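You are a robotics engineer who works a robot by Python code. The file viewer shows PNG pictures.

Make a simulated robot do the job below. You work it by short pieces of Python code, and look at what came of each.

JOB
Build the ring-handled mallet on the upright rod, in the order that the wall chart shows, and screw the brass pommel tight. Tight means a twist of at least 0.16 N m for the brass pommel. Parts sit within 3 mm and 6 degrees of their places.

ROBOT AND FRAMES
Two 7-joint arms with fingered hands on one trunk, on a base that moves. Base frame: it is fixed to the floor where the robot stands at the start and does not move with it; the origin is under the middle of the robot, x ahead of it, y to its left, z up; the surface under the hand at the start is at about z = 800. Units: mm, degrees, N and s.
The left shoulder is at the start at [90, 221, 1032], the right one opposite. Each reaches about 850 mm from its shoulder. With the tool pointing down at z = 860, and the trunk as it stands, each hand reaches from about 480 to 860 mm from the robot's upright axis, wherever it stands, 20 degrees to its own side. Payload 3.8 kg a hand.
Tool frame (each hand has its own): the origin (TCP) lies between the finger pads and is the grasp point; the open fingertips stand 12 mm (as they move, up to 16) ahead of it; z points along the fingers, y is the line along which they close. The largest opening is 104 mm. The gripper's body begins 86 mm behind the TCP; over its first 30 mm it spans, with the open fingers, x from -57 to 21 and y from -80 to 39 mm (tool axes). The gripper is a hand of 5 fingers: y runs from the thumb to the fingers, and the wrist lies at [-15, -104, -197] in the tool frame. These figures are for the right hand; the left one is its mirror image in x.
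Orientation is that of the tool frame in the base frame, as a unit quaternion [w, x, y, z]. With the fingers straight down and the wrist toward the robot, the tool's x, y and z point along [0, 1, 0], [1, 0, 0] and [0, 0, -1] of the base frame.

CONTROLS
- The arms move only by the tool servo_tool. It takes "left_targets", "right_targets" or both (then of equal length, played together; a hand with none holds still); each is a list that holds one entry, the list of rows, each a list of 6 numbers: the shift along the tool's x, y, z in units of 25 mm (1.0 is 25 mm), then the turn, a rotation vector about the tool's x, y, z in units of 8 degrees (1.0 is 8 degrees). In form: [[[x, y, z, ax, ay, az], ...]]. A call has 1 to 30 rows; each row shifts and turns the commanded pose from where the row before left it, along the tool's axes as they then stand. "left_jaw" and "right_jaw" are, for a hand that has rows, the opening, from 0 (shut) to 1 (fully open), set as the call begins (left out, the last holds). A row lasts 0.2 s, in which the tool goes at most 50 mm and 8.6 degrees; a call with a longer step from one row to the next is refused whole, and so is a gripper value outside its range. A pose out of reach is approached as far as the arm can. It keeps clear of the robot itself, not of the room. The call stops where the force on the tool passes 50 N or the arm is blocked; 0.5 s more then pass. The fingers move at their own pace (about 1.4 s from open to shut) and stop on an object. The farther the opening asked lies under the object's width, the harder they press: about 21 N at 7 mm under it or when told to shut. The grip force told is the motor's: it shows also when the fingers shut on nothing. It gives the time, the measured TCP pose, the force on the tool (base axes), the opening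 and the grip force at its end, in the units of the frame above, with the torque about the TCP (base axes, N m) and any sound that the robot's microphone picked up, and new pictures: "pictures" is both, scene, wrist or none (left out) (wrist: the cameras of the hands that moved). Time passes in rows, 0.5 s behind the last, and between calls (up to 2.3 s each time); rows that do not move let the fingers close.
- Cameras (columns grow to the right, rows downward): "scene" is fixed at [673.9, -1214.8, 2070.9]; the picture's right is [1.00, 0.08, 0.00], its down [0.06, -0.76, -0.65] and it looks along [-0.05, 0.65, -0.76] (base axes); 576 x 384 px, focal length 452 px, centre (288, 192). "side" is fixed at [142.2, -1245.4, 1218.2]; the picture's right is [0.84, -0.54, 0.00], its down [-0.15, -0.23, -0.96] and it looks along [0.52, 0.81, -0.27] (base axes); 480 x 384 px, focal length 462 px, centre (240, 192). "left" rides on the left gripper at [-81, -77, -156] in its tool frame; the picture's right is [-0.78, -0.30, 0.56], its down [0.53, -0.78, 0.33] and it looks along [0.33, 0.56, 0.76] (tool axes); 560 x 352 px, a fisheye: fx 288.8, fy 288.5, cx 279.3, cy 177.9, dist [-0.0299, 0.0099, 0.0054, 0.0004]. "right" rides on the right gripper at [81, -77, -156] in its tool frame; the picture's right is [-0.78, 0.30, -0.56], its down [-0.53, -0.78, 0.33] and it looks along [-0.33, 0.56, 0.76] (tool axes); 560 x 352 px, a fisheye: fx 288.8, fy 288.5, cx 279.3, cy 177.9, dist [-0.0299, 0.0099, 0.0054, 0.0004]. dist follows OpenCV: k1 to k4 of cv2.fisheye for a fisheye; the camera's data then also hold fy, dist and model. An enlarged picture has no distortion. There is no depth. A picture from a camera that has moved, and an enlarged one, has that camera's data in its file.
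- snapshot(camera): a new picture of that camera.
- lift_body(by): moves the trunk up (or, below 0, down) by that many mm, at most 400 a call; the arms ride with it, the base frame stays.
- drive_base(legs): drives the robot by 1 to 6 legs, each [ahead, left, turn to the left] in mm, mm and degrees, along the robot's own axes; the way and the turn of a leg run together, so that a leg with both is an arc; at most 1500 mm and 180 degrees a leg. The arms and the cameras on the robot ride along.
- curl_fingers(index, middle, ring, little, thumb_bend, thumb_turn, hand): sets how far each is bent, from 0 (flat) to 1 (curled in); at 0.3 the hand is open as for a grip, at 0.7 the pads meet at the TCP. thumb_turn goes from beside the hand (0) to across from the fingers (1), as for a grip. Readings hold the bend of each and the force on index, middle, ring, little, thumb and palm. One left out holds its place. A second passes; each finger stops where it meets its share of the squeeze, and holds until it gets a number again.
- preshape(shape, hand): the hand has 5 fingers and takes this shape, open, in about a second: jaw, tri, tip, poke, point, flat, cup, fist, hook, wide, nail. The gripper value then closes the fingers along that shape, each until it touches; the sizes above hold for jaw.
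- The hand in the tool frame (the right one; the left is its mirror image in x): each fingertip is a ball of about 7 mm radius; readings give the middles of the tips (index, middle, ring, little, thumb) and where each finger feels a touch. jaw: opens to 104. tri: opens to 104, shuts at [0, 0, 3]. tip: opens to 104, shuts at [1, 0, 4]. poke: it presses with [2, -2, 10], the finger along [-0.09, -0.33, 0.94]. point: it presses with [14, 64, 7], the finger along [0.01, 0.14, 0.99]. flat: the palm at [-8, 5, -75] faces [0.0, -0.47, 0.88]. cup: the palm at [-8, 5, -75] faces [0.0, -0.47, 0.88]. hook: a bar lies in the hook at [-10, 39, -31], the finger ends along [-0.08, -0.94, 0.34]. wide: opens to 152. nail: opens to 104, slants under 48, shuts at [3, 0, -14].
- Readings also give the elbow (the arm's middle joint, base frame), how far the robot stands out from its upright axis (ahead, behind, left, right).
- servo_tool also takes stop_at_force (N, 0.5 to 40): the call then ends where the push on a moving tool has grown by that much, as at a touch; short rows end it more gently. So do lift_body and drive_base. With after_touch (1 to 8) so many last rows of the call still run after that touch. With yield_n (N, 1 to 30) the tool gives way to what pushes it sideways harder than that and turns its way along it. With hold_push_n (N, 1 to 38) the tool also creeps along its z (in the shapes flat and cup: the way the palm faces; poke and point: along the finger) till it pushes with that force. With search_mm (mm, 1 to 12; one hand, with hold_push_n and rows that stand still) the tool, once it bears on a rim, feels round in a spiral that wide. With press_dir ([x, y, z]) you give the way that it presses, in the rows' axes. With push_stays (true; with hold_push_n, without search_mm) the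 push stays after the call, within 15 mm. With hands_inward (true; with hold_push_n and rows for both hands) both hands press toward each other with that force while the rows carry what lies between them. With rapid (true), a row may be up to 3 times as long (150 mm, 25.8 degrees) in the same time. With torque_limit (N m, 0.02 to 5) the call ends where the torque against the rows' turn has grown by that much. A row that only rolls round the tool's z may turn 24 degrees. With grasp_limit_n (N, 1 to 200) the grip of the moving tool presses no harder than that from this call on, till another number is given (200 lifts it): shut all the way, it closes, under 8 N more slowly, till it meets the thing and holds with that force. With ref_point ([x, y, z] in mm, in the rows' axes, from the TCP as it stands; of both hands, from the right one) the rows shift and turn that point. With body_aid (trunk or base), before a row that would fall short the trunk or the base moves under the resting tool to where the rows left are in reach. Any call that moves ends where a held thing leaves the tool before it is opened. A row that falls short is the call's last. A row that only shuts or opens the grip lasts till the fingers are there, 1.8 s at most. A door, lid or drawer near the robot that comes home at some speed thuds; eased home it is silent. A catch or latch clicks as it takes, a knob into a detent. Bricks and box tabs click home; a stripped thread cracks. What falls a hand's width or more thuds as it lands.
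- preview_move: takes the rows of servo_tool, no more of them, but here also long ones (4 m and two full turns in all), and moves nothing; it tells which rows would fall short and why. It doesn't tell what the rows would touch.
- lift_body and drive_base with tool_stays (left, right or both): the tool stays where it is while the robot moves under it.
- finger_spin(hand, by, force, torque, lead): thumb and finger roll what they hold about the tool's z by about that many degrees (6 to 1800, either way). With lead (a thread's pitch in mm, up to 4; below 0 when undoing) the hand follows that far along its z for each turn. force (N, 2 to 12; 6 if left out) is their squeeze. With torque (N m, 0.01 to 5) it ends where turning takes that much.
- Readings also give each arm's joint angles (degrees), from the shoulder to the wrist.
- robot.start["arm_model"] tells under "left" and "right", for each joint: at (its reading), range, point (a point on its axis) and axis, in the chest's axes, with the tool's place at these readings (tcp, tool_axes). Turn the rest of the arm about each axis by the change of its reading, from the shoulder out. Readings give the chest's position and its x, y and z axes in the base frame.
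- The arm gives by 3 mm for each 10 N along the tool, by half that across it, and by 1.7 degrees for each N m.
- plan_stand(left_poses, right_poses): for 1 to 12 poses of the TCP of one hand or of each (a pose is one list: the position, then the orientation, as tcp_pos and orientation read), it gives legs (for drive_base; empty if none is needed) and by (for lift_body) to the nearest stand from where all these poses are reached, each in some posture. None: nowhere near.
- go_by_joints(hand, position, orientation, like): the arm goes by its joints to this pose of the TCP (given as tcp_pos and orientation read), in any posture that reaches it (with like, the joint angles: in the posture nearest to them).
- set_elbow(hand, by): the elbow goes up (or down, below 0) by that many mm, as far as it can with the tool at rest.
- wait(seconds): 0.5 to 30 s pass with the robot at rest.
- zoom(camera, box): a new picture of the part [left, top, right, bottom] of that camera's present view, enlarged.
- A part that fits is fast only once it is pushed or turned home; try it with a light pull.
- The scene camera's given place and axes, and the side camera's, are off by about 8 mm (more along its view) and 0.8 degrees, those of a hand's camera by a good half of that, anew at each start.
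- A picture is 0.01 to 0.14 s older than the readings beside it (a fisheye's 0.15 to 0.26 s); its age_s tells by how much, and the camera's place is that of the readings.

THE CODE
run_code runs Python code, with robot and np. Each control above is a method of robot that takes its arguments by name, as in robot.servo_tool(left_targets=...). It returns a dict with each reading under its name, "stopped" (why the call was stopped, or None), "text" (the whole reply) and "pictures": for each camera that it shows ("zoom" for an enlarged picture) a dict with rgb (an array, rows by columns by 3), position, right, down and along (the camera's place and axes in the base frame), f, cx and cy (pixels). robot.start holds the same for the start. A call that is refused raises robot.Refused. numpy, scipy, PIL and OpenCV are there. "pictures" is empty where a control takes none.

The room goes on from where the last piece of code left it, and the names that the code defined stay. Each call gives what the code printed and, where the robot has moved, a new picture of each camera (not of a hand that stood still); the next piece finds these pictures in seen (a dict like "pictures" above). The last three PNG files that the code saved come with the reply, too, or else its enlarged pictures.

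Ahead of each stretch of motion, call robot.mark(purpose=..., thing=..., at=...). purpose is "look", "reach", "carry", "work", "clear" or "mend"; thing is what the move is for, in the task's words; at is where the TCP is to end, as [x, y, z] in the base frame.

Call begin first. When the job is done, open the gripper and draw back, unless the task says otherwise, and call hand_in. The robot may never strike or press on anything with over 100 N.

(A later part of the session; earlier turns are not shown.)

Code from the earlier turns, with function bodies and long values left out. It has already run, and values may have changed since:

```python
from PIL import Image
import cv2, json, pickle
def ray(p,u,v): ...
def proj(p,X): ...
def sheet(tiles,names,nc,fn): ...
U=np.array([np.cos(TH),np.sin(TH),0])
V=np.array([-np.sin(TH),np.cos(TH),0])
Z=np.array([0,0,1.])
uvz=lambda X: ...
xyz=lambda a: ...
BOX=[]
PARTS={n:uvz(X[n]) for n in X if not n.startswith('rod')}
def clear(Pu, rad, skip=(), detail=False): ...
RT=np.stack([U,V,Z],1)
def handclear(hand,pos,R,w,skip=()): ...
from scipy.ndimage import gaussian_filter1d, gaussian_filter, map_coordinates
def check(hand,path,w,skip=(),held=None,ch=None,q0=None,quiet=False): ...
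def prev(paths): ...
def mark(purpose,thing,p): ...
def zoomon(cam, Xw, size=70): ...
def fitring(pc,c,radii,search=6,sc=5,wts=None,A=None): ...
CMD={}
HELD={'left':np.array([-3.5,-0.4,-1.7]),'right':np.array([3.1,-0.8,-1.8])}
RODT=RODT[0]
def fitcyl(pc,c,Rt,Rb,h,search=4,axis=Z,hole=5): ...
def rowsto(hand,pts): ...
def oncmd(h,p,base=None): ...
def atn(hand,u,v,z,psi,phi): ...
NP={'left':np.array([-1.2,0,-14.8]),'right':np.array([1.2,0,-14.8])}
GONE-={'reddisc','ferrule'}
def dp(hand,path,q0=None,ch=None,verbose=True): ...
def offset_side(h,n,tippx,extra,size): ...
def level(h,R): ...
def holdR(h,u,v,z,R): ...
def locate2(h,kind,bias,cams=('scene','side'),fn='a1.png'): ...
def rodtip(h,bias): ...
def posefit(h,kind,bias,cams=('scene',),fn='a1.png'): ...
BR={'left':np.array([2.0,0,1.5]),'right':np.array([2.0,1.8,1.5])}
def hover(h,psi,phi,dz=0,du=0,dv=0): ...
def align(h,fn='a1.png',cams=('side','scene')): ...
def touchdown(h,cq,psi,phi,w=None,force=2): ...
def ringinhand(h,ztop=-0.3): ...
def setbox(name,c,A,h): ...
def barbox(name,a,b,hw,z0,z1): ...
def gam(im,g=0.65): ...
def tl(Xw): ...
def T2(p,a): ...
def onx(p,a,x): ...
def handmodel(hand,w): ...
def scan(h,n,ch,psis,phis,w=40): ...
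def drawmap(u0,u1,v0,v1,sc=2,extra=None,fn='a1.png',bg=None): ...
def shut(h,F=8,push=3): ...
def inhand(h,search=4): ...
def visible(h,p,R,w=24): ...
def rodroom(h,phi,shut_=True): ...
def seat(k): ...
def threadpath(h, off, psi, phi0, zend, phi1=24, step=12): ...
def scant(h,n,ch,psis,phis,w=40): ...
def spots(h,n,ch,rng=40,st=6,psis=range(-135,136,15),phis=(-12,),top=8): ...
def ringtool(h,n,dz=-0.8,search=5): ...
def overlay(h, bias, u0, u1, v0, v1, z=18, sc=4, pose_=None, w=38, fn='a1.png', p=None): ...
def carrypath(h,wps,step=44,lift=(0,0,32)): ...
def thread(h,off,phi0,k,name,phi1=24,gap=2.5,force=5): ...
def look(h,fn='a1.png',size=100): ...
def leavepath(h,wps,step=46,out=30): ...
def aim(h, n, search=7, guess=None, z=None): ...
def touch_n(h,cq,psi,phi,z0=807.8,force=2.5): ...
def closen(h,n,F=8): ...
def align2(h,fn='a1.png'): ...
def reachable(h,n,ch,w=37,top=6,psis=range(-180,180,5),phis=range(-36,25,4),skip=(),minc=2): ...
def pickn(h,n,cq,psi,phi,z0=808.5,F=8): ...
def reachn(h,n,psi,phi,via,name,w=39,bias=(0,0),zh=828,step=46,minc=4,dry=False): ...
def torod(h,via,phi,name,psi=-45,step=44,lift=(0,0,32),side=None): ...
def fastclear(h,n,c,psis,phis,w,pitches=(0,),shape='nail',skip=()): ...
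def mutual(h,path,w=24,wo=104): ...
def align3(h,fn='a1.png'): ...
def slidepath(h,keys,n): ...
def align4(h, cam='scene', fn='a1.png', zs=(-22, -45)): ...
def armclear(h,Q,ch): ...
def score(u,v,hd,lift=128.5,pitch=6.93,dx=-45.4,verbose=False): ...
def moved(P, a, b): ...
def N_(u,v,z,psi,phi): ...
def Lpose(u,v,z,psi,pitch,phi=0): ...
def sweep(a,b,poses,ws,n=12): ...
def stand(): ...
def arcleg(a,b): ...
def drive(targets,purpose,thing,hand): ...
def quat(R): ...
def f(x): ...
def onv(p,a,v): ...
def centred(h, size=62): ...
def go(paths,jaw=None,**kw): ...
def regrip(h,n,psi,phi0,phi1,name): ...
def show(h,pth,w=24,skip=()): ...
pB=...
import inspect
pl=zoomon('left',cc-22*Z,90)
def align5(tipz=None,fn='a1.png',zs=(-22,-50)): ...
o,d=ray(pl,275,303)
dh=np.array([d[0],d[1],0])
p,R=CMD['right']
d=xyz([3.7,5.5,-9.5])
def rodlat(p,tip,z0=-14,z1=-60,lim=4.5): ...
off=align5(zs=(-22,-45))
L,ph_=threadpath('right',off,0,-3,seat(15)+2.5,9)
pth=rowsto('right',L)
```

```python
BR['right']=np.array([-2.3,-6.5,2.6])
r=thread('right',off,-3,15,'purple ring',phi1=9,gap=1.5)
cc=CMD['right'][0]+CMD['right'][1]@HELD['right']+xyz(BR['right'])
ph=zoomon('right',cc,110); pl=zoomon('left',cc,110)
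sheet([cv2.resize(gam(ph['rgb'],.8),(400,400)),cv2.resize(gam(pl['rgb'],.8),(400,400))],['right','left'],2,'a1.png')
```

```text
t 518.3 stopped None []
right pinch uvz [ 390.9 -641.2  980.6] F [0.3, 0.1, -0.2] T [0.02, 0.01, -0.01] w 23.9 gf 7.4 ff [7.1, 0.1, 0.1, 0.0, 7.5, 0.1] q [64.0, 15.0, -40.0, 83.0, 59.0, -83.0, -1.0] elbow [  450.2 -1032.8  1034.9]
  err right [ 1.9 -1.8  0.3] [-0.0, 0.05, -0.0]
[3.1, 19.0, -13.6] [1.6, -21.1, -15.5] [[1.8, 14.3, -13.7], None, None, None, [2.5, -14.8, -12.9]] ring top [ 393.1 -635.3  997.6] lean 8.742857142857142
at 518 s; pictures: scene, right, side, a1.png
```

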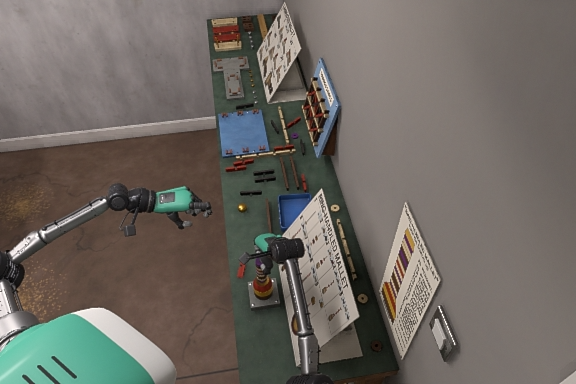

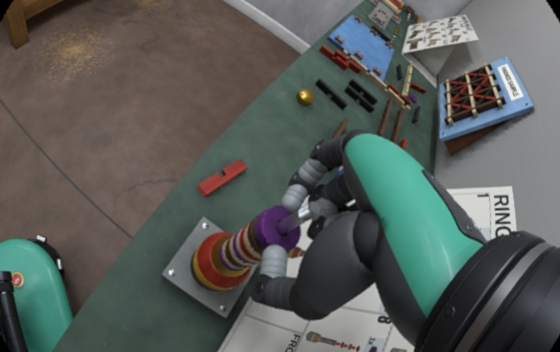

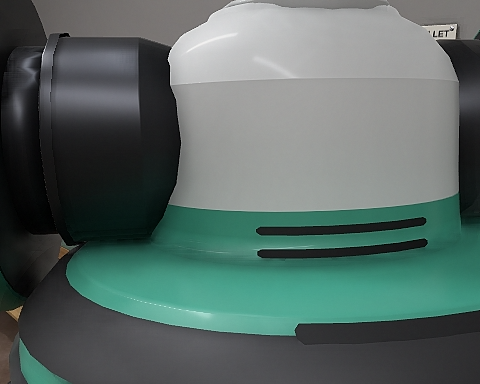

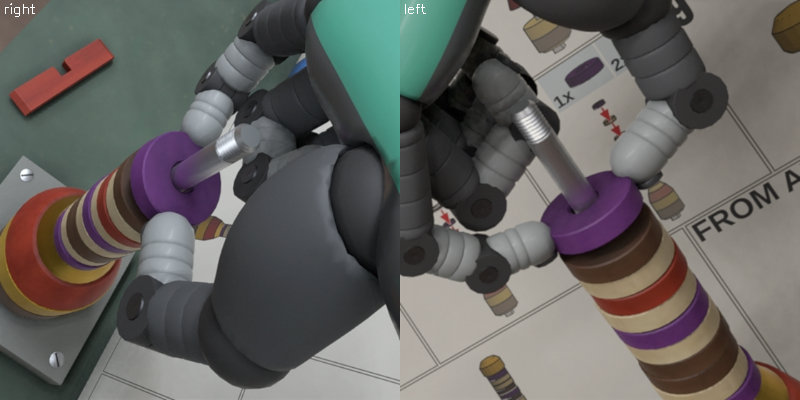

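```python
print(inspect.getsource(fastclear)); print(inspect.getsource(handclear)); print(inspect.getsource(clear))
print({k:np.round(v,1).tolist() for k,v in PARTS.items() if k not in GONE})
psis=np.arange(60,141,5); phis=np.arange(-36,10,3)
F=fastclear('right','B2',PARTS['B2'],psis,phis,36)
print(type(F))
```

```text
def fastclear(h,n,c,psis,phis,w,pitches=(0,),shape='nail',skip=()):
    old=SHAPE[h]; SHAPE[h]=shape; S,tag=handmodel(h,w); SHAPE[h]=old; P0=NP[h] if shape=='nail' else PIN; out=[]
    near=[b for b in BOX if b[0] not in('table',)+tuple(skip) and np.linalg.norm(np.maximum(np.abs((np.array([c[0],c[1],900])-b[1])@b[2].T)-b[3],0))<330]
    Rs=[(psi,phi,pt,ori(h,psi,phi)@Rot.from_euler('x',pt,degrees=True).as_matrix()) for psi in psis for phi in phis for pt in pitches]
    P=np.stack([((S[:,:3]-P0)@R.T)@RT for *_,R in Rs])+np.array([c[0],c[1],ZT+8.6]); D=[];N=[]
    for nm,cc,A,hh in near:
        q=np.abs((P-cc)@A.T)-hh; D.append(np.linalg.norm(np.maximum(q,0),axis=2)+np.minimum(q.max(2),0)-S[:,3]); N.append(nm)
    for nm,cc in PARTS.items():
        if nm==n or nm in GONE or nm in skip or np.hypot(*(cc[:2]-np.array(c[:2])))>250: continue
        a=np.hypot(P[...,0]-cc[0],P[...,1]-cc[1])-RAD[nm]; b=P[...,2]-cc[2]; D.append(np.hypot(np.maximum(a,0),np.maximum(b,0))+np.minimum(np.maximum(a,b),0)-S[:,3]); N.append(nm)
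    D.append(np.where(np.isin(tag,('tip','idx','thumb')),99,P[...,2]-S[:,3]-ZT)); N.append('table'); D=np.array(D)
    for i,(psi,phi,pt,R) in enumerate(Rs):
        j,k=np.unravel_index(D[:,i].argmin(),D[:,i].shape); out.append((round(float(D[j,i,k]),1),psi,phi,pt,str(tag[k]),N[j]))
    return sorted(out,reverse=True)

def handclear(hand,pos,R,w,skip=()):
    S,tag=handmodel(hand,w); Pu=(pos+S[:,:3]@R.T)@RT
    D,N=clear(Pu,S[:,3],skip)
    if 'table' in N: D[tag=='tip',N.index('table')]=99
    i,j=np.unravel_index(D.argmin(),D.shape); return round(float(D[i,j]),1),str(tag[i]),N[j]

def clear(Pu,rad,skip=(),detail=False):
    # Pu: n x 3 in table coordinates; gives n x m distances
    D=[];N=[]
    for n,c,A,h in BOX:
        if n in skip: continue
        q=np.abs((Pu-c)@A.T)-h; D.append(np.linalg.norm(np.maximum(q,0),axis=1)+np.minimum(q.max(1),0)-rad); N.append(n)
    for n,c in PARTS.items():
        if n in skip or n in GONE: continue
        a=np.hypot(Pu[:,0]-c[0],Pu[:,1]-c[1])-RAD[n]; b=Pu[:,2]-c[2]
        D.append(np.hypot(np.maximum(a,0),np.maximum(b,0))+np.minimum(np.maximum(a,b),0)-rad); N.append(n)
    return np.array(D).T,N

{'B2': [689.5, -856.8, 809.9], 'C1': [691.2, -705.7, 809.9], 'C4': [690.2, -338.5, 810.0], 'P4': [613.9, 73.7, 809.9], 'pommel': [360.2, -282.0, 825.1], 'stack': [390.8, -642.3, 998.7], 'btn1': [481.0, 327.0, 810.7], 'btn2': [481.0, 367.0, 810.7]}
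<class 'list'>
at 518 s; pictures: none, as the robot has not moved
```

```python
def table(h,n,psis,phis,w,pitches=(0,)):
    F=fastclear(h,n,PARTS[n],psis,phis,w,pitches)
    for pt in pitches:
        print(n,'pitch',pt,'psi',list(map(int,psis)))
        for phi in phis:
            print(f'{phi:4d}',' '.join(f'{[f[0] for f in F if f[1]==psi and f[2]==phi and f[3]==pt][0]:6.1f}' for psi in psis), [f[4:] for f in F if f[2]==phi and f[3]==pt][0])
table('right','B2',np.arange(70,141,5),np.arange(-36,4,3),36)
table('right','C1',np.arange(90,141,5),np.arange(-39,-15,3),36)
```

```text
B2 pitch 0 psi [70, 75, 80, 85, 90, 95, 100, 105, 110, 115, 120, 125, 130, 135, 140]
 -36  -16.1   -2.5    6.5    8.1    9.3    9.6   10.0   10.6   11.3   12.3   12.8   10.7    4.8   -7.3  -19.5 ('idx', 'foot')
 -33  -15.8   -1.8    3.8    5.3    6.9    7.3    7.8    8.4    9.2   10.2   11.4   10.1   -1.6  -13.3  -24.9 ('curl', 'chart')
 -30  -14.9   -0.7    1.1    2.6    4.3    5.4    5.8    6.5    7.4    8.4    9.7    3.0   -8.2  -19.4  -30.4 ('curl', 'chart')
 -27  -13.5   -2.6   -1.4   -0.0    1.7    3.4    4.4    5.0    5.9    7.0    6.6   -4.2  -14.9  -25.6  -36.0 ('curl', 'chart')
 -24  -11.6   -4.5   -3.5   -2.2   -0.6    1.3    3.1    3.9    4.9    6.0   -1.2  -11.6  -21.8  -32.0  -41.8 ('curl', 'chart')
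 -21   -9.4   -5.1   -4.0   -3.2   -2.0   -0.4    1.0    1.8    2.9    0.9   -9.1  -19.1  -28.9  -38.4  -47.7 ('curl', 'wall')
 -18   -8.5   -7.7   -6.6   -5.2   -3.6   -1.6   -1.0   -0.2    1.0   -7.5  -17.2  -26.7  -36.0  -45.0  -53.7 ('curl', 'wall')
 -15  -10.0   -9.3   -8.4   -7.0   -5.4   -3.7   -2.9   -2.0   -6.7  -16.1  -25.3  -34.4  -43.2  -51.7  -59.8 ('curl', 'wall')
 -12  -12.0  -11.4  -10.4   -9.2   -7.5   -5.6   -4.7   -6.5  -15.6  -24.7  -33.5  -42.2  -50.5  -58.4  -65.9 ('curl', 'wall')
  -9  -13.8  -13.3  -12.4  -11.2   -9.5   -7.7   -6.7  -15.7  -24.6  -33.3  -41.8  -50.0  -57.8  -65.1  -72.0 ('wrist', 'wall')
  -6  -15.6  -15.1  -14.3  -13.0  -11.4   -9.4  -16.1  -25.0  -33.6  -42.0  -50.1  -57.8  -65.1  -71.9  -78.2 ('curl', 'wall')
  -3  -17.2  -16.8  -17.2  -16.5  -14.9  -16.7  -25.5  -34.2  -42.6  -50.7  -58.4  -65.7  -72.5  -78.7  -84.3 ('palm', 'chart')
   0  -20.5  -20.0  -19.1  -17.9  -17.4  -26.2  -35.0  -43.5  -51.6  -59.4  -66.7  -73.5  -79.8  -85.5  -90.5 ('palm', 'chart')
   3  -24.1  -23.7  -22.9  -21.7  -26.8  -35.7  -44.4  -52.7  -60.6  -68.0  -75.0  -81.4  -87.1  -92.2  -96.6 ('palm', 'wall')
C1 pitch 0 psi [90, 95, 100, 105, 110, 115, 120, 125, 130, 135, 140]
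 -39  -32.5  -21.1  -10.8   -1.6    5.9   12.8   12.9    9.2    5.7   -5.8  -18.5 ('thumb', 'wall')
 -36  -27.6  -17.5   -9.6    0.2    9.6   10.6   11.7    9.0    0.6  -11.6  -23.7 ('curl', 'chart')
 -33  -23.1  -17.9   -8.0    1.0    7.5    8.5    9.7    5.9   -5.8  -17.5  -29.1 ('curl', 'chart')
 -30  -23.1  -18.3   -6.5    2.3    5.7    6.8    8.0   -1.2  -12.4  -23.6  -34.6 ('curl', 'chart')
 -27  -23.1  -18.7   -7.2    3.5    4.4    5.4    2.4   -8.4  -19.2  -29.8  -40.3 ('curl', 'chart')
 -24  -23.1  -19.1   -8.1    2.2    3.2    4.4   -5.4  -15.8  -26.1  -36.2  -46.1 ('curl', 'wall')
 -21  -23.1  -19.6   -9.1    0.1    1.2   -3.3  -13.3  -23.3  -33.1  -42.7  -49.5 ('curl', 'wall')
 -18  -23.1  -20.2  -10.1   -1.9   -2.1  -11.8  -21.4  -30.9  -40.2  -47.8  -55.4 ('curl', 'wall')
at 518 s; pictures: none, as the robot has not moved
```

```python
h='right'
def psiphi(h,R):
    y=R[:,1]@RT; psi=np.degrees(np.arctan2(y[1],y[0])); x=R[:,0]; phi=np.degrees(np.arcsin(x[2]))*(1 if h=='right' else -1); return round(psi,1),round(phi,1)
print([psiphi(h,R) for p,R in pB]); print(psiphi(h,CMD[h][1]))
cq=PARTS['B2'][:2]+np.array([1.5,0])
via=[atn(h,440,-690,1045,100,0),atn(h,500,-790,1085,98,-8),atn(h,575,-880,1090,97,-14),atn(h,640,-912,1065,97,-18),atn(h,652,-912,930,102,-26)]
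wps=via+[atn(h,676,-885,856,110,-30),atn(h,cq[0],cq[1],828,112,-30)]
pth=leavepath(h,wps,step=46); print([np.round(uvz(p+R@NP[h])).tolist() for p,R in pth])
res=check(h,pth[2:],37,skip=('B2',)); dp(h,pth); r=prev({h:pth})
print([handclear(h,p,R,37,('B2',)) for p,R in pth])
```

```text
[(np.float64(94.0), np.float64(-3.0)), (np.float64(94.0), np.float64(-3.0)), (np.float64(94.0), np.float64(-3.0)), (np.float64(93.1), np.float64(-3.0)), (np.float64(88.8), np.float64(-3.0)), (np.float64(80.6), np.float64(-3.0)), (np.float64(73.0), np.float64(-3.0)), (np.float64(72.0), np.float64(-3.0)), (np.float64(72.0), np.float64(-3.0)), (np.float64(72.0), np.float64(-3.0)), (np.float64(72.0), np.float64(-3.0)), (np.float64(74.4), np.float64(-3.0)), (np.float64(78.0), np.float64(-3.0)), (np.float64(81.7), np.float64(-3.0)), (np.float64(85.5), np.float64(-3.0)), (np.float64(89.3), np.float64(-3.0)), (np.float64(93.1), np.float64(-3.0)), (np.float64(96.9), np.float64(-3.0)), (np.float64(99.9), np.float64(-3.0)), (np.float64(100.0), np.float64(-3.0)), (np.float64(100.0), np.float64(-3.0)), (np.float64(100.0), np.float64(-3.0))]
(np.float64(100.0), np.float64(8.7))
[[394.0, -636.0, 999.0], [394.0, -636.0, 999.0], [412.0, -633.0, 1006.0], [429.0, -652.0, 1023.0], [441.0, -689.0, 1044.0], [461.0, -725.0, 1059.0], [483.0, -761.0, 1074.0], [506.0, -797.0, 1085.0], [534.0, -831.0, 1087.0], [562.0, -865.0, 1089.0], [596.0, -890.0, 1082.0], [633.0, -908.0, 1067.0], [643.0, -912.0, 1028.0], [647.0, -912.0, 984.0], [651.0, -912.0, 939.0], [662.0, -900.0, 898.0], [676.0, -885.0, 858.0], [686.0, -866.0, 837.0], [691.0, -857.0, 828.0]]
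right 16 rows {'hand': ((-3.6, 'idx', 'board'), 11), 'arm': (45, 'wall', 16), 'margin': [30, 26, 26, 22, 22, 22, 22, 24, 28, 33, 33, 33, 39, 47, 54, 58], 'q': [26.0, 49.0, -17.0, 86.0, 68.0, -51.0, -68.0]}
cost 1975 max step 10 min margin 13 min|q6| 61 end [23, 34, -1, 86, 57, -62, -75]
preview: every row is in reach
right fingertips at the last pose, as now bent (base frame): [[867.0, -651.0, 826.0], [869.0, -675.0, 871.0], [880.0, -671.0, 884.0], [887.0, -667.0, 894.0], [891.0, -683.0, 827.0]]
[(-3.4, 'tip', 'stack'), (-3.4, 'tip', 'stack'), (8.3, 'tip', 'stack'), (24.3, 'tip', 'rod'), (30.3, 'idx', 'rod'), (63.8, 'idx', 'rod'), (76.0, 'curl', 'board'), (66.2, 'curl', 'board'), (53.1, 'curl', 'board'), (38.2, 'tip', 'board'), (11.9, 'tip', 'board'), (11.8, 'idx', 'board'), (1.3, 'idx', 'board'), (4.5, 'idx', 'board'), (24.4, 'palm', 'board'), (31.2, 'curl', 'chart'), (20.3, 'curl', 'chart'), (10.2, 'curl', 'chart'), (5.6, 'curl', 'chart')]
at 518 s; pictures: scene, side
```

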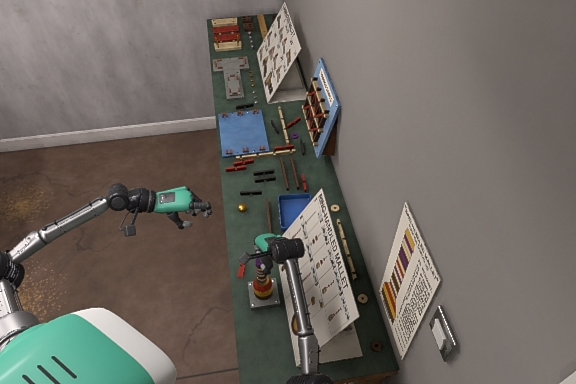

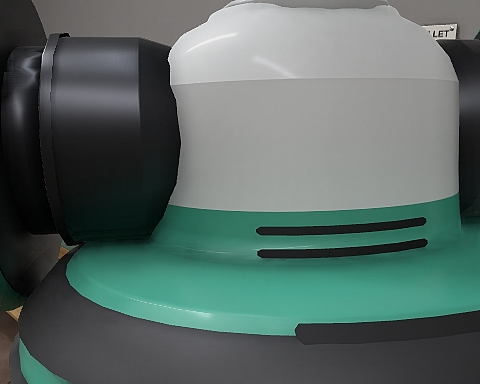

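```python
via=[atn(h,440,-690,1048,98,0),atn(h,500,-790,1090,92,-8),atn(h,570,-885,1100,86,-14),atn(h,632,-932,1065,84,-18),atn(h,650,-932,930,96,-26)]
wps=via+[atn(h,674,-895,858,108,-31),atn(h,cq[0],cq[1],828,112,-31)]
pth=leavepath(h,wps,step=46); print([np.round(uvz(p+R@NP[h])).tolist() for p,R in pth])
res=check(h,pth[2:],37,skip=('B2',)); dp(h,pth); r=prev({h:pth})
print([handclear(h,p,R,37,('B2',)) for p,R in pth])
print([(b[0],np.round(b[1]).tolist(),np.round(b[3]).tolist()) for b in BOX if b[0] in('chart','wall','switch','board','foot')])
```

```text
[[394.0, -636.0, 999.0], [394.0, -636.0, 999.0], [412.0, -633.0, 1007.0], [430.0, -653.0, 1025.0], [441.0, -691.0, 1048.0], [463.0, -728.0, 1064.0], [485.0, -765.0, 1080.0], [509.0, -802.0, 1091.0], [536.0, -839.0, 1095.0], [563.0, -875.0, 1099.0], [595.0, -904.0, 1086.0], [627.0, -928.0, 1066.0], [637.0, -932.0, 1024.0], [644.0, -932.0, 978.0], [650.0, -931.0, 933.0], [662.0, -913.0, 893.0], [676.0, -890.0, 855.0], [686.0, -867.0, 836.0], [691.0, -857.0, 828.0]]
right 16 rows {'hand': ((5.1, 'idx', 'board'), 10), 'arm': (48, 'wall', 16), 'margin': [30, 26, 22, 18, 17, 17, 17, 19, 23, 26, 27, 29, 36, 45, 53, 57], 'q': [24.0, 43.0, -10.0, 87.0, 63.0, -54.0, -71.0]}
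cost 2487 max step 12 min margin 14 min|q6| 63 end [23, 32, 2, 87, 54, -63, -77]
preview: every row is in reach
right fingertips at the last pose, as now bent (base frame): [[867.0, -651.0, 826.0], [869.0, -675.0, 870.0], [879.0, -672.0, 884.0], [886.0, -668.0, 894.0], [891.0, -683.0, 827.0]]
[(-3.4, 'tip', 'stack'), (-3.4, 'tip', 'stack'), (8.9, 'tip', 'stack'), (24.5, 'tip', 'rod'), (33.5, 'idx', 'rod'), (70.9, 'idx', 'rod'), (76.8, 'curl', 'board'), (68.3, 'curl', 'board'), (59.6, 'curl', 'board'), (43.2, 'tip', 'board'), (13.8, 'tip', 'board'), (16.4, 'idx', 'board'), (5.1, 'idx', 'board'), (17.2, 'idx', 'board'), (36.5, 'palm', 'board'), (31.3, 'curl', 'chart'), (20.6, 'curl', 'chart'), (10.7, 'curl', 'chart'), (6.3, 'curl', 'chart')]
[('wall', [817.0, 0.0, 1250.0], [83.0, 3000.0, 1250.0]), ('board', [530.0, -668.0, 933.0], [151.0, 210.0, 2.0]), ('foot', [550.0, -668.0, 803.0], [94.0, 210.0, 2.0]), ('switch', [729.0, -1000.0, 1225.0], [11.0, 60.0, 75.0]), ('chart', [735.0, -805.0, 1105.0], [4.0, 125.0, 245.0])]
at 518 s; pictures: scene, side
```

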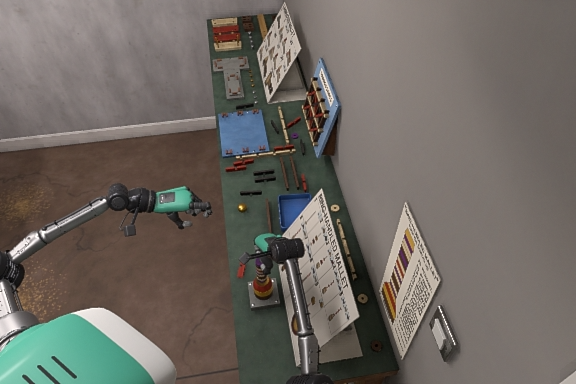

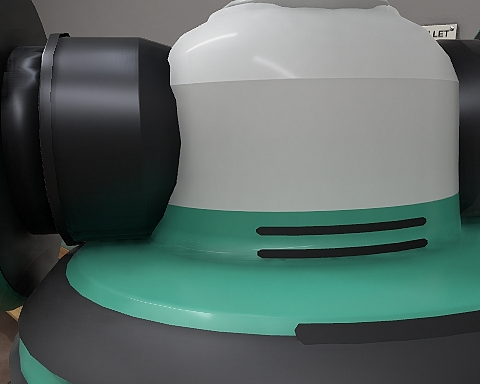

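```python
viaB=[atn(h,440,-690,1048,98,2),atn(h,500,-790,1092,90,-3),atn(h,570,-890,1105,82,-5),atn(h,640,-935,1070,77,-8),atn(h,652,-935,945,86,-20)]
wps=viaB+[atn(h,672,-898,860,104,-30),atn(h,cq[0],cq[1],828,112,-31)]
pth=leavepath(h,wps,step=46); print([np.round(uvz(p+R@NP[h])).tolist() for p,R in pth])
res=check(h,pth[2:],37,skip=('B2',)); dp(h,pth); r=prev({h:pth})
print([handclear(h,p,R,37,('B2',)) for p,R in pth])
```

```text
[[394.0, -636.0, 999.0], [394.0, -636.0, 999.0], [412.0, -633.0, 1006.0], [429.0, -652.0, 1024.0], [440.0, -689.0, 1047.0], [461.0, -725.0, 1063.0], [483.0, -761.0, 1079.0], [505.0, -797.0, 1093.0], [530.0, -834.0, 1098.0], [556.0, -870.0, 1102.0], [586.0, -900.0, 1097.0], [620.0, -922.0, 1080.0], [642.0, -935.0, 1050.0], [646.0, -935.0, 1005.0], [651.0, -935.0, 960.0], [657.0, -925.0, 922.0], [666.0, -909.0, 886.0], [676.0, -890.0, 854.0], [686.0, -867.0, 836.0], [691.0, -857.0, 828.0]]
right 17 rows {'hand': ((6.3, 'curl', 'chart'), 17), 'arm': (48, 'wall', 17), 'margin': [30, 26, 22, 19, 17, 16, 16, 17, 20, 23, 29, 29, 32, 37, 45, 53, 57], 'q': [24.0, 46.0, -13.0, 87.0, 65.0, -52.0, -69.0]}
cost 2418 max step 13 min margin 13 min|q6| 58 end [23, 37, -4, 87, 58, -59, -74]
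preview: every row is in reach
right fingertips at the last pose, as now bent (base frame): [[867.0, -651.0, 826.0], [869.0, -675.0, 870.0], [879.0, -671.0, 884.0], [886.0, -668.0, 894.0], [891.0, -683.0, 827.0]]
[(-3.4, 'tip', 'stack'), (-3.4, 'tip', 'stack'), (8.5, 'tip', 'stack'), (24.6, 'tip', 'rod'), (32.3, 'idx', 'rod'), (68.7, 'idx', 'rod'), (75.1, 'curl', 'board'), (66.8, 'curl', 'board'), (57.4, 'curl', 'board'), (49.8, 'tip', 'board'), (26.6, 'tip', 'board'), (21.9, 'tip', 'board'), (30.1, 'idx', 'board'), (19.2, 'idx', 'board'), (31.0, 'palm', 'board'), (30.5, 'curl', 'chart'), (26.3, 'curl', 'chart'), (19.6, 'curl', 'chart'), (10.3, 'curl', 'chart'), (6.3, 'curl', 'chart')]
at 518 s; pictures: scene, side
```

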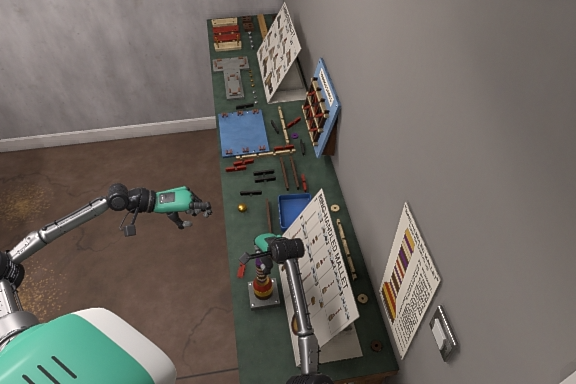

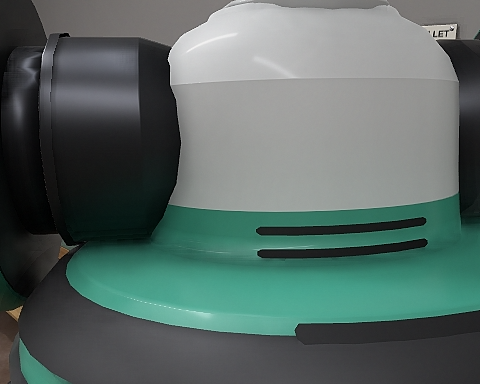

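```python
mark('reach','brown ring',pth[-1][0]); r=go({h:pth},{h:37}); assert r['stopped'] is None
a,b,vis=aim(h,'B2'); pl=zoomon('left',xyz([390.7,-641.8,1005]),110)
sheet([cv2.resize(vis,(400,400)),cv2.resize(gam(pl['rgb'],.8),(400,400))],['right','left'],2,'a1.png')
```

```text
t 523.4 stopped None []
right pinch uvz [ 699.1 -855.5  812.3] F [0.3, 0.9, -0.1] T [-0.05, 0.06, 0.0] w 36.2 gf 0.0 ff [0.0, 0.1, 0.0, 0.0, 0.1, 0.0] q [23.0, 47.0, -13.0, 88.0, 66.0, -51.0, -69.0] elbow [  466.3 -1262.5   981.6]
  err right [ 1.5  0.8 -0.8] [0.07, -0.13, 0.22]
aim right B2 free [ 691.  -854.2  809.3] at assumed height [ 690.3 -854.9  809.9] scores [0.7 0.8 0.8 0.7 0.6 0.6 0.6]
at 523 s; pictures: scene, right, side, a1.png
```

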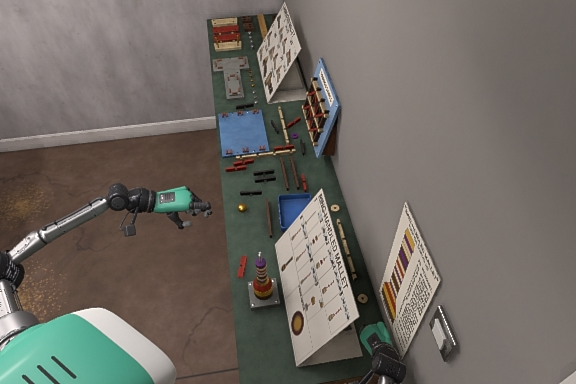

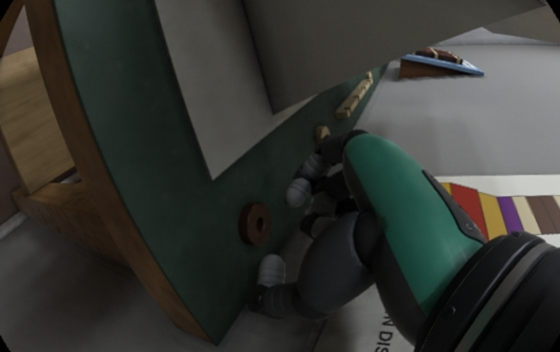

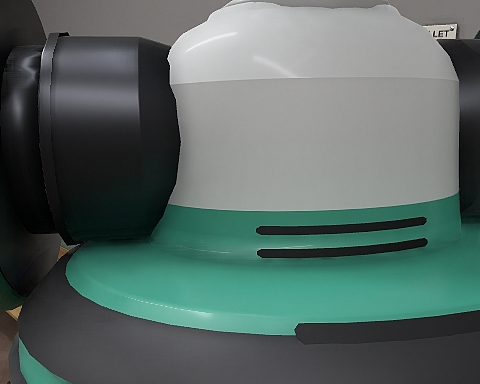

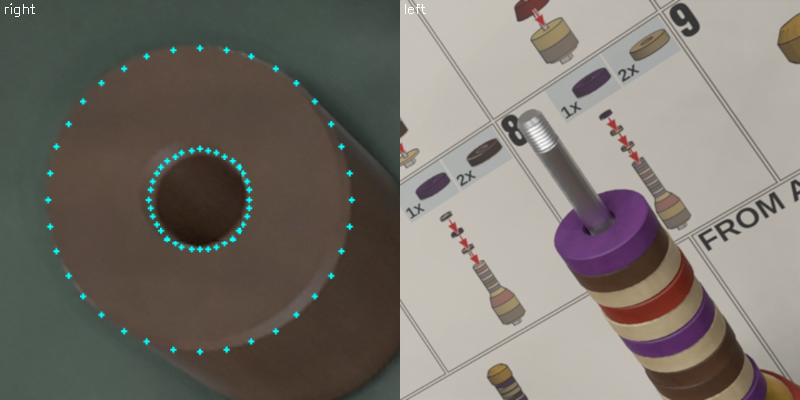

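```python
cq=np.array([690.8,-854.4]); mark('reach','brown ring',atn(h,cq[0],cq[1],808.3,112,-31)[0])
r=touch_n(h,cq,112,-31,808.3); tch=r.get(h+'_touch') or [None]*5; zc=uvz(CMD[h][0]+CMD[h][1]@NP[h])[2]
assert r['stopped'] is not None and abs(zc-808.3)<3.5 and all(t is None for t in tch[1:4]), 'touch not as expected'
dx,ex,v=centred(h); Image.fromarray(v).save('a1.png')
```

```text
t 525.4 stopped stopped in row 7 (right hand): the force on the tool changed by as much as was asked; the commanded pose now lies on the row's line, as far along as the tool got []
right pinch uvz [ 699.5 -854.5  793.3] F [1.2, 0.6, 1.5] T [-0.02, 0.01, 0.02] w 37.0 gf 0.0 ff [0.8, 0.0, 0.1, 0.0, 0.2, 0.0] q [23.0, 46.0, -14.0, 85.0, 66.0, -49.0, -71.0] elbow [  465.1 -1253.3   979.6]
  err right [ 2.2 -0.5  6.4] [0.32, -0.12, 0.18]
NP cmd [ 690.8 -854.4  808.2] [[5.6, 21.7, -5.7], None, None, None, None]
in hand [  1.5  -0.8 -13.4] 0.71 | free fit [  1.7  -1.  -13.9] tilt vs assumed (tool x,y) [0.  0.2] [0.65]
off along x -0.8 along y -0.2
at 525 s; pictures: scene, right, side, a1.png
```

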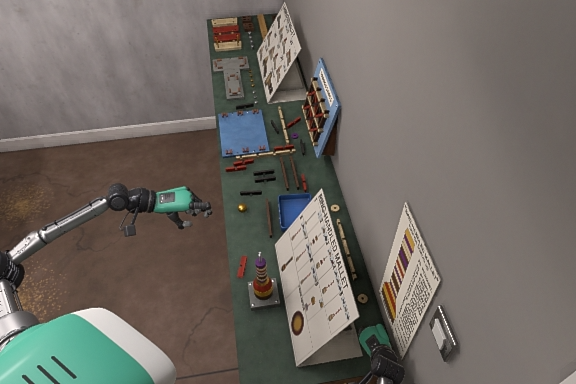

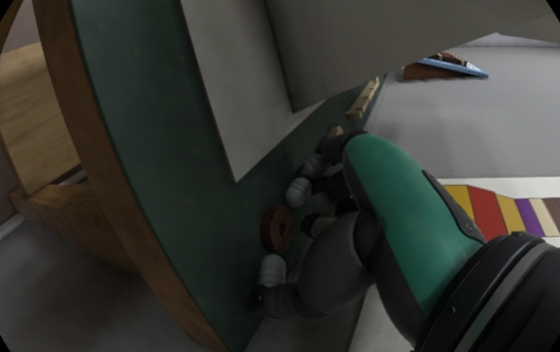

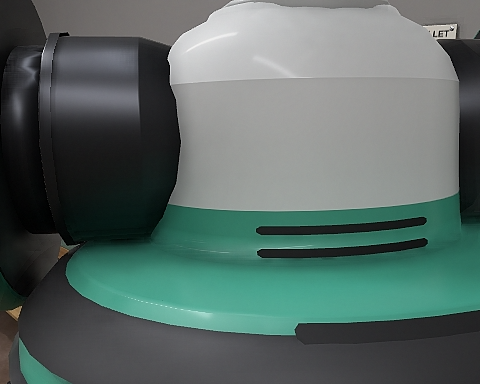

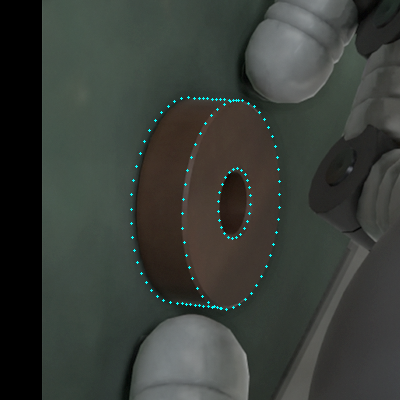

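```python
c0=uvz(CMD[h][0]+CMD[h][1]@NP[h]); keys=[(0,0,112,-31),(-12,-26,104,-31),(663.5-c0[0],-901.5-c0[1],94,-30)]
pth=slidepath(h,keys,7); res=check(h,pth,26,skip=('B2',)); print([handclear(h,p,R,26,('B2','table')) for p,R in pth]); r=prev({h:pth})
assert res['hand'][0][0]>0 or res['hand'][0][2]=='table'
r=shut(h,3.5,2)
```

```text
right 7 rows {'hand': ((1.9, 'idx', 'table'), 1), 'arm': (53, 'wall', 1), 'margin': [58, 55, 52, 49, 46, 43, 42], 'q': [8.0, 43.0, -4.0, 102.0, 41.0, -51.0, -41.0]}
[(7.7, 'curl', 'chart'), (9.3, 'curl', 'chart'), (12.5, 'curl', 'chart'), (14.0, 'idx', 'foot'), (12.2, 'idx', 'foot'), (10.1, 'idx', 'foot'), (7.8, 'idx', 'foot'), (6.8, 'idx', 'foot')]
preview: every row is in reach
right fingertips at the last pose, as now bent (base frame): [[855.0, -691.0, 808.0], [858.0, -721.0, 842.0], [868.0, -721.0, 858.0], [874.0, -720.0, 868.0], [871.0, -741.0, 809.0]]
t 526.7 stopped None []
right pinch uvz [ 699.3 -854.8  793.3] F [1.2, 0.5, 1.8] T [0.02, 0.05, 0.01] w 25.9 gf 3.1 ff [4.8, 0.0, 0.0, 0.1, 3.6, 0.0] q [23.0, 46.0, -14.0, 86.0, 66.0, -49.0, -71.0] elbow [  461.5 -1256.7   977.2]
moved [-0.2 -0.4  0. ] [3.3, 19.2, -13.7] [3.5, -22.3, -15.2] [[3.3, 14.0, -11.8], None, None, None, [4.4, -16.1, -14.5]]
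at 527 s; pictures: scene, right, side
```

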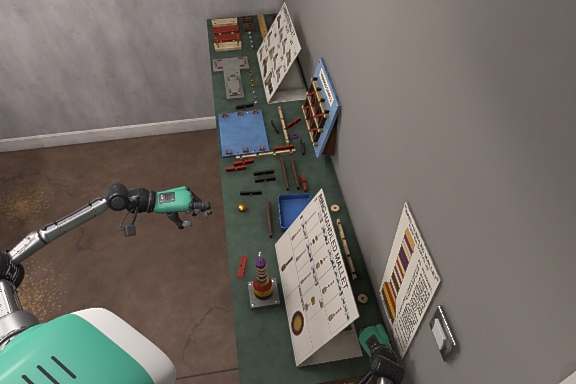

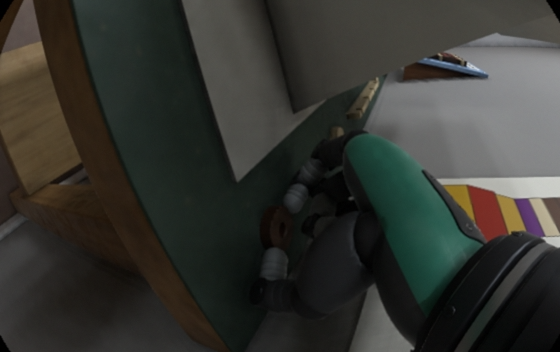

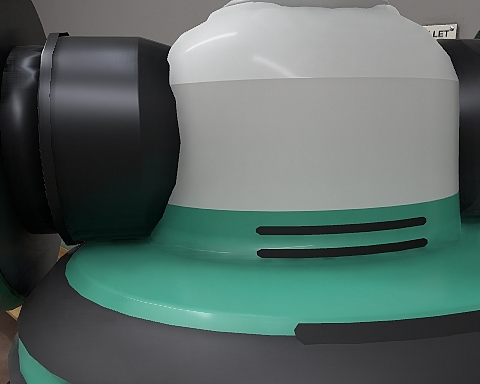

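```python
R=CMD[h][1]; mark('carry','brown ring',pth[-1][0])
r=go({h:pth},hold_push_n=2,press_dir=[float(a) for a in R.T@(-Z)]); print(r.get(h+'_touch'))
dx,ex,v=centred(h); Image.fromarray(v).save('a1.png'); print(uvz(CMD[h][0]+CMD[h][1]@NP[h]))
```

```text
t 528.6 stopped None []
right pinch uvz [ 672.9 -904.3  794.2] F [-0.2, -0.9, 1.4] T [0.03, 0.01, -0.01] w 25.7 gf 3.0 ff [5.3, 0.0, 0.0, 0.0, 4.3, 0.0] q [7.0, 47.0, -5.0, 103.0, 42.0, -49.0, -37.0] elbow [  433.2 -1302.6   970.1]
  err right [2.2 0.2 1.2] [-0.08, -0.03, -0.12]
[[3.0, 14.4, -13.4], None, None, None, [2.7, -15.3, -14.6]]
in hand [  1.8  -0.1 -13.6] 0.69 | free fit [  0.7   1.5 -10.9] tilt vs assumed (tool x,y) [ 1.4 -0. ] [0.56]
off along x -0.5 along y 0.5
[ 663.5 -901.5  808.2]
at 529 s; pictures: scene, right, side, a1.png
```

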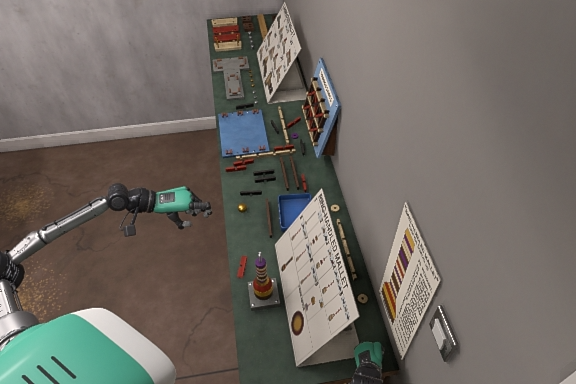

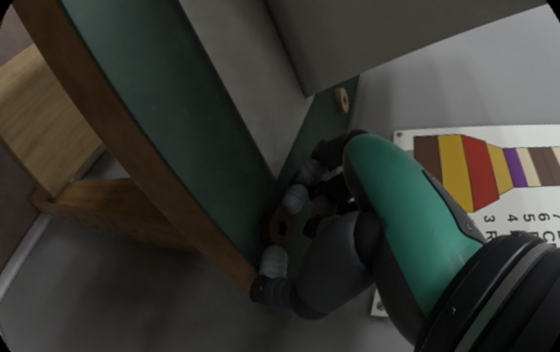

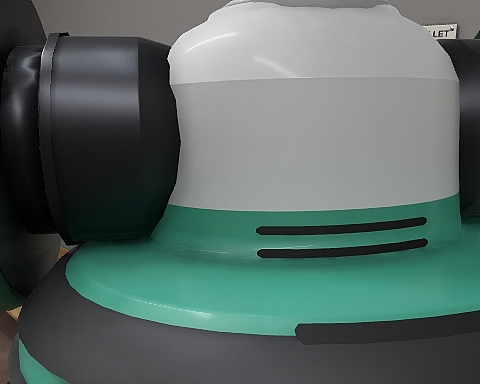

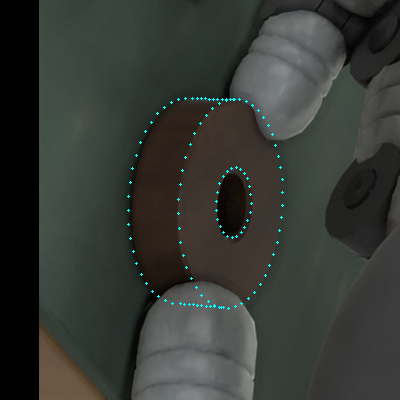

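```python
v=regrip(h,'B2',94,-30,-3,'brown ring'); Image.fromarray(v).save('a1.png'); print(HELD[h],uvz(CMD[h][0]+CMD[h][1]@NP[h]))
```

```text
t 531.1 stopped stopped in row 9 (right hand): the force on the tool changed by as much as was asked; the commanded pose now lies on the row's line, as far along as the tool got []
right pinch uvz [ 664.4 -905.6  789.6] F [0.1, 1.4, 1.8] T [0.09, 0.04, -0.03] w 35.5 gf 0.2 ff [1.6, 0.0, 0.1, 0.0, 0.0, 0.0] q [21.0, 46.0, -8.0, 85.0, 70.0, -66.0, -45.0] elbow [  464.8 -1259.6   979.4]
  err right [ 1.6 -0.6  3.6] [0.29, -0.39, -0.0]
[[5.9, 21.1, -5.6], None, None, None, None] [ 663.5 -901.5  808. ]
in hand [  3.1  -0.3 -13.3] 0.89 | free fit [  3.6  -0.9 -14.7] tilt vs assumed (tool x,y) [0.1 0.7] [0.73]
off along x 1.3 along y 0.3
t 532.9 stopped None []
right pinch uvz [ 663.3 -905.8  787.6] F [1.1, -0.7, 3.2] T [0.01, 0.01, 0.01] w 25.2 gf 7.9 ff [10.1, 0.1, 0.0, 0.0, 9.8, 0.1] q [21.0, 46.0, -8.0, 85.0, 70.0, -66.0, -45.0] elbow [  464.8 -1259.6   979.4]
moved [-1.1 -0.2 -2. ] [3.5, 19.2, -13.4] [1.6, -20.4, -16.1] [[3.6, 15.5, -13.0], None, None, None, [2.7, -15.5, -13.0]]
in hand [  3.4   0.4 -13.3] 0.85 | free fit [  3.4   0.5 -13.4] tilt vs assumed (tool x,y) [0.9 0.3] [0.63]
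[  3.4   0.4 -13.3] [ 663.5 -901.5  808. ]
at 533 s; pictures: scene, right, side, a1.png
```

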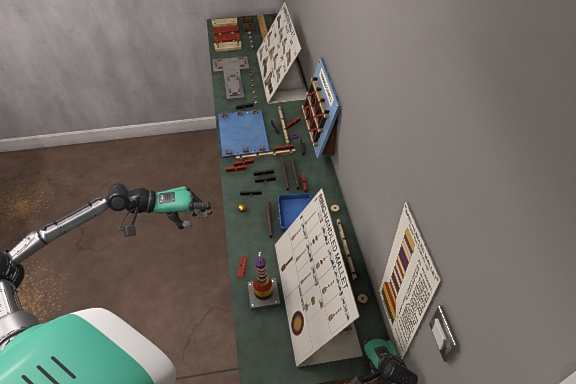

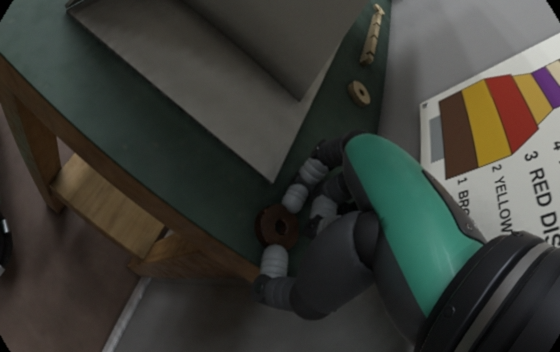

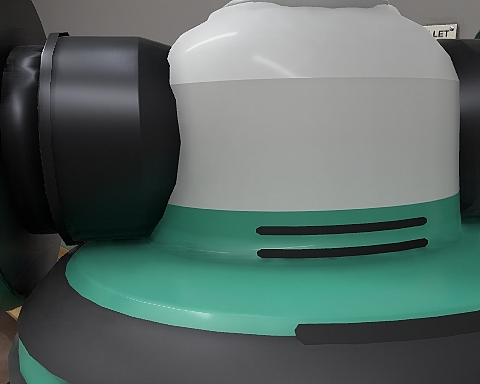

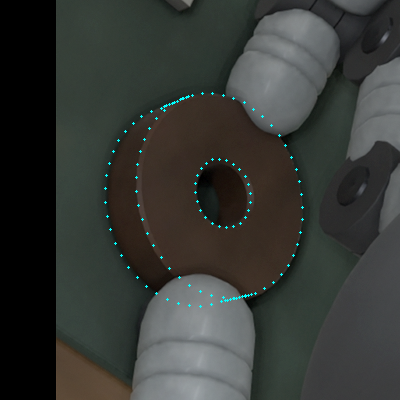

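```python
BR['right']=np.array([-3.3,-6.0,2.0])
def pathB():
    end=hover(h,100,-3); d=end[0]-pB[-1][0]; w=np.zeros(len(pB)); w[-5:]=[.1,.3,.55,.8,1]
    d0=CMD[h][0]-pB[0][0]; w0=np.zeros(len(pB)); w0[:4]=[1,1,.6,.3]
    wz=np.zeros(len(pB)); wz[-3:]=[.15,.55,1]
    out=[(p+a*(d-Z*d[2])+c*Z*d[2]+b*d0,R) for (p,R),a,b,c in zip(pB,w,w0,wz)]; out[0]=CMD[h]; return out
pth=pathB(); print([np.round(uvz(p+R@NP[h])).tolist() for p,R in pth[-5:]]); res=check(h,pth[1:],24); r=prev({h:pth})
assert 'every row' in r['text'] and res['hand'][0][0]>5
mark('carry','brown ring',pth[-1][0]); r=go({h:pth}); print(r.get(h+'_touch'))
off=align5(zs=(-20,-40))
```

```text
[[425.0, -736.0, 1083.0], [400.0, -703.0, 1079.0], [396.0, -659.0, 1073.0], [395.0, -643.0, 1065.0], [396.0, -637.0, 1058.0]]
right 20 rows {'hand': ((10.4, 'tip', 'rod'), 20), 'arm': (28, 'wall', 1), 'margin': [46, 46, 46, 44, 39, 36, 30, 23, 16, 12, 13, 12, 12, 13, 13, 14, 17, 22, 24, 25], 'q': [70.0, 12.0, -39.0, 85.0, 50.0, -90.0, -2.0]}
preview: every row is in reach
right fingertips at the last pose, as now bent (base frame): [[529.0, -509.0, 1055.0], [546.0, -526.0, 1097.0], [563.0, -522.0, 1105.0], [573.0, -518.0, 1112.0], [546.0, -545.0, 1056.0]]
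t 537.5 stopped None []
right pinch uvz [ 394.6 -641.  1036.3] F [-0.1, 0.3, 0.7] T [-0.01, 0.01, -0.01] w 23.9 gf 3.5 ff [4.8, 0.0, 0.0, 0.1, 4.9, 0.0] q [71.0, 15.0, -43.0, 88.0, 53.0, -88.0, 1.0] elbow [  460.  -1021.1  1064.1]
  err right [-0.3 -1.3 -2.8] [0.05, 0.06, 0.29]
[[4.1, 15.9, -13.8], None, None, None, [2.6, -14.8, -14.2]]
ring middle - tip [-0.8 -0.6 14.3] left -0.58 right 0.3 tip in left frame [ 390.7 -641.8 1041.5] [ 390.7 -641.5 1043. ] scores [0.7 0.6 0.9 0.9 1. ] bias [-4.1 -6.6  5.3]
at 538 s; pictures: scene, right, side, a1.png
```

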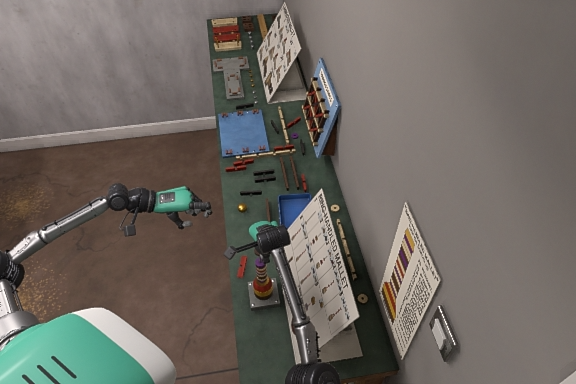

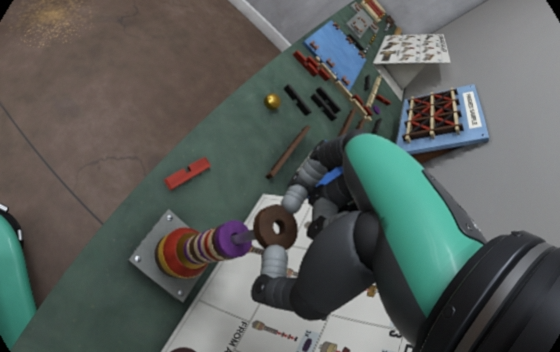

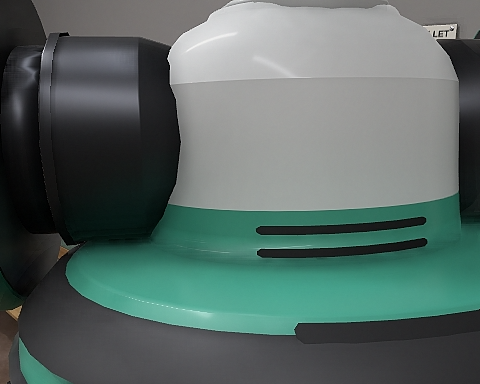

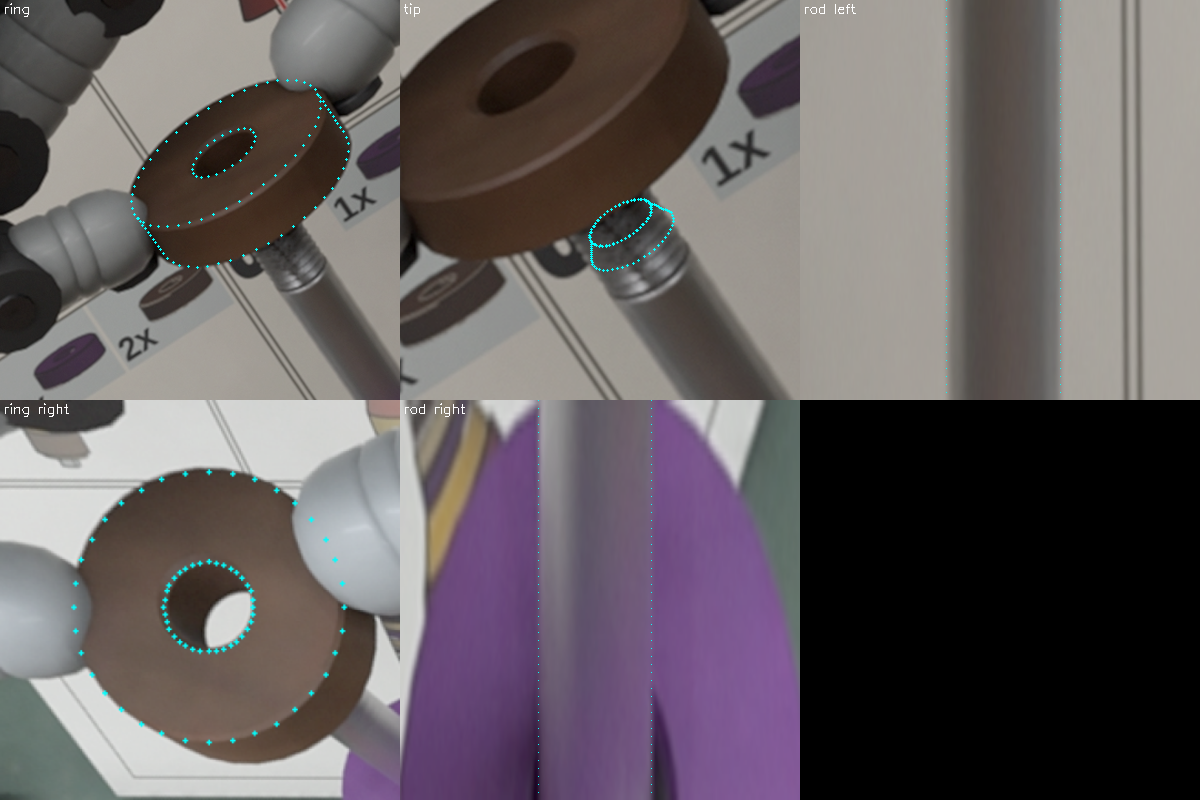

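```python
off=align5(tipz=1047.5,zs=(-20,-36))
r=thread(h,off,-3,16,'brown ring',phi1=7,gap=1.0)
cc=CMD['right'][0]+CMD['right'][1]@HELD['right']+xyz(BR['right'])
ph=zoomon('right',cc,110); pl=zoomon('left',cc,110)
sheet([cv2.resize(gam(ph['rgb'],.8),(400,400)),cv2.resize(gam(pl['rgb'],.8),(400,400))],['right','left'],2,'a1.png')
```

```text
ring middle - tip [-0.8 -0.6  8.4] left -0.58 right 0.3 tip in left frame [ 390.7 -641.7 1041.6] [ 390.7 -641.5 1043. ] scores [0.7 0.6 0.9 0.8 1. ] bias [-4.1 -6.6 -0.7]
t 540.1 stopped None []
right pinch uvz [ 393.  -640.4  989.7] F [0.4, -0.6, 0.0] T [0.03, -0.04, -0.01] w 23.9 gf 3.6 ff [3.3, 0.0, 0.0, 0.0, 3.7, 0.0] q [65.0, 15.0, -40.0, 83.0, 58.0, -84.0, -1.0] elbow [  452.7 -1030.5  1041.4]
  err right [ 0.5 -0.7 -1.3] [0.1, 0.2, 0.1]
[2.1, 18.7, -12.7] [1.6, -20.4, -16.1] [[2.6, 13.7, -13.1], None, None, None, [3.2, -15.1, -13.7]] ring top [ 394.9 -635.2 1008.6] lean 7.532142857142857
at 540 s; pictures: scene, right, side, a1.png
```

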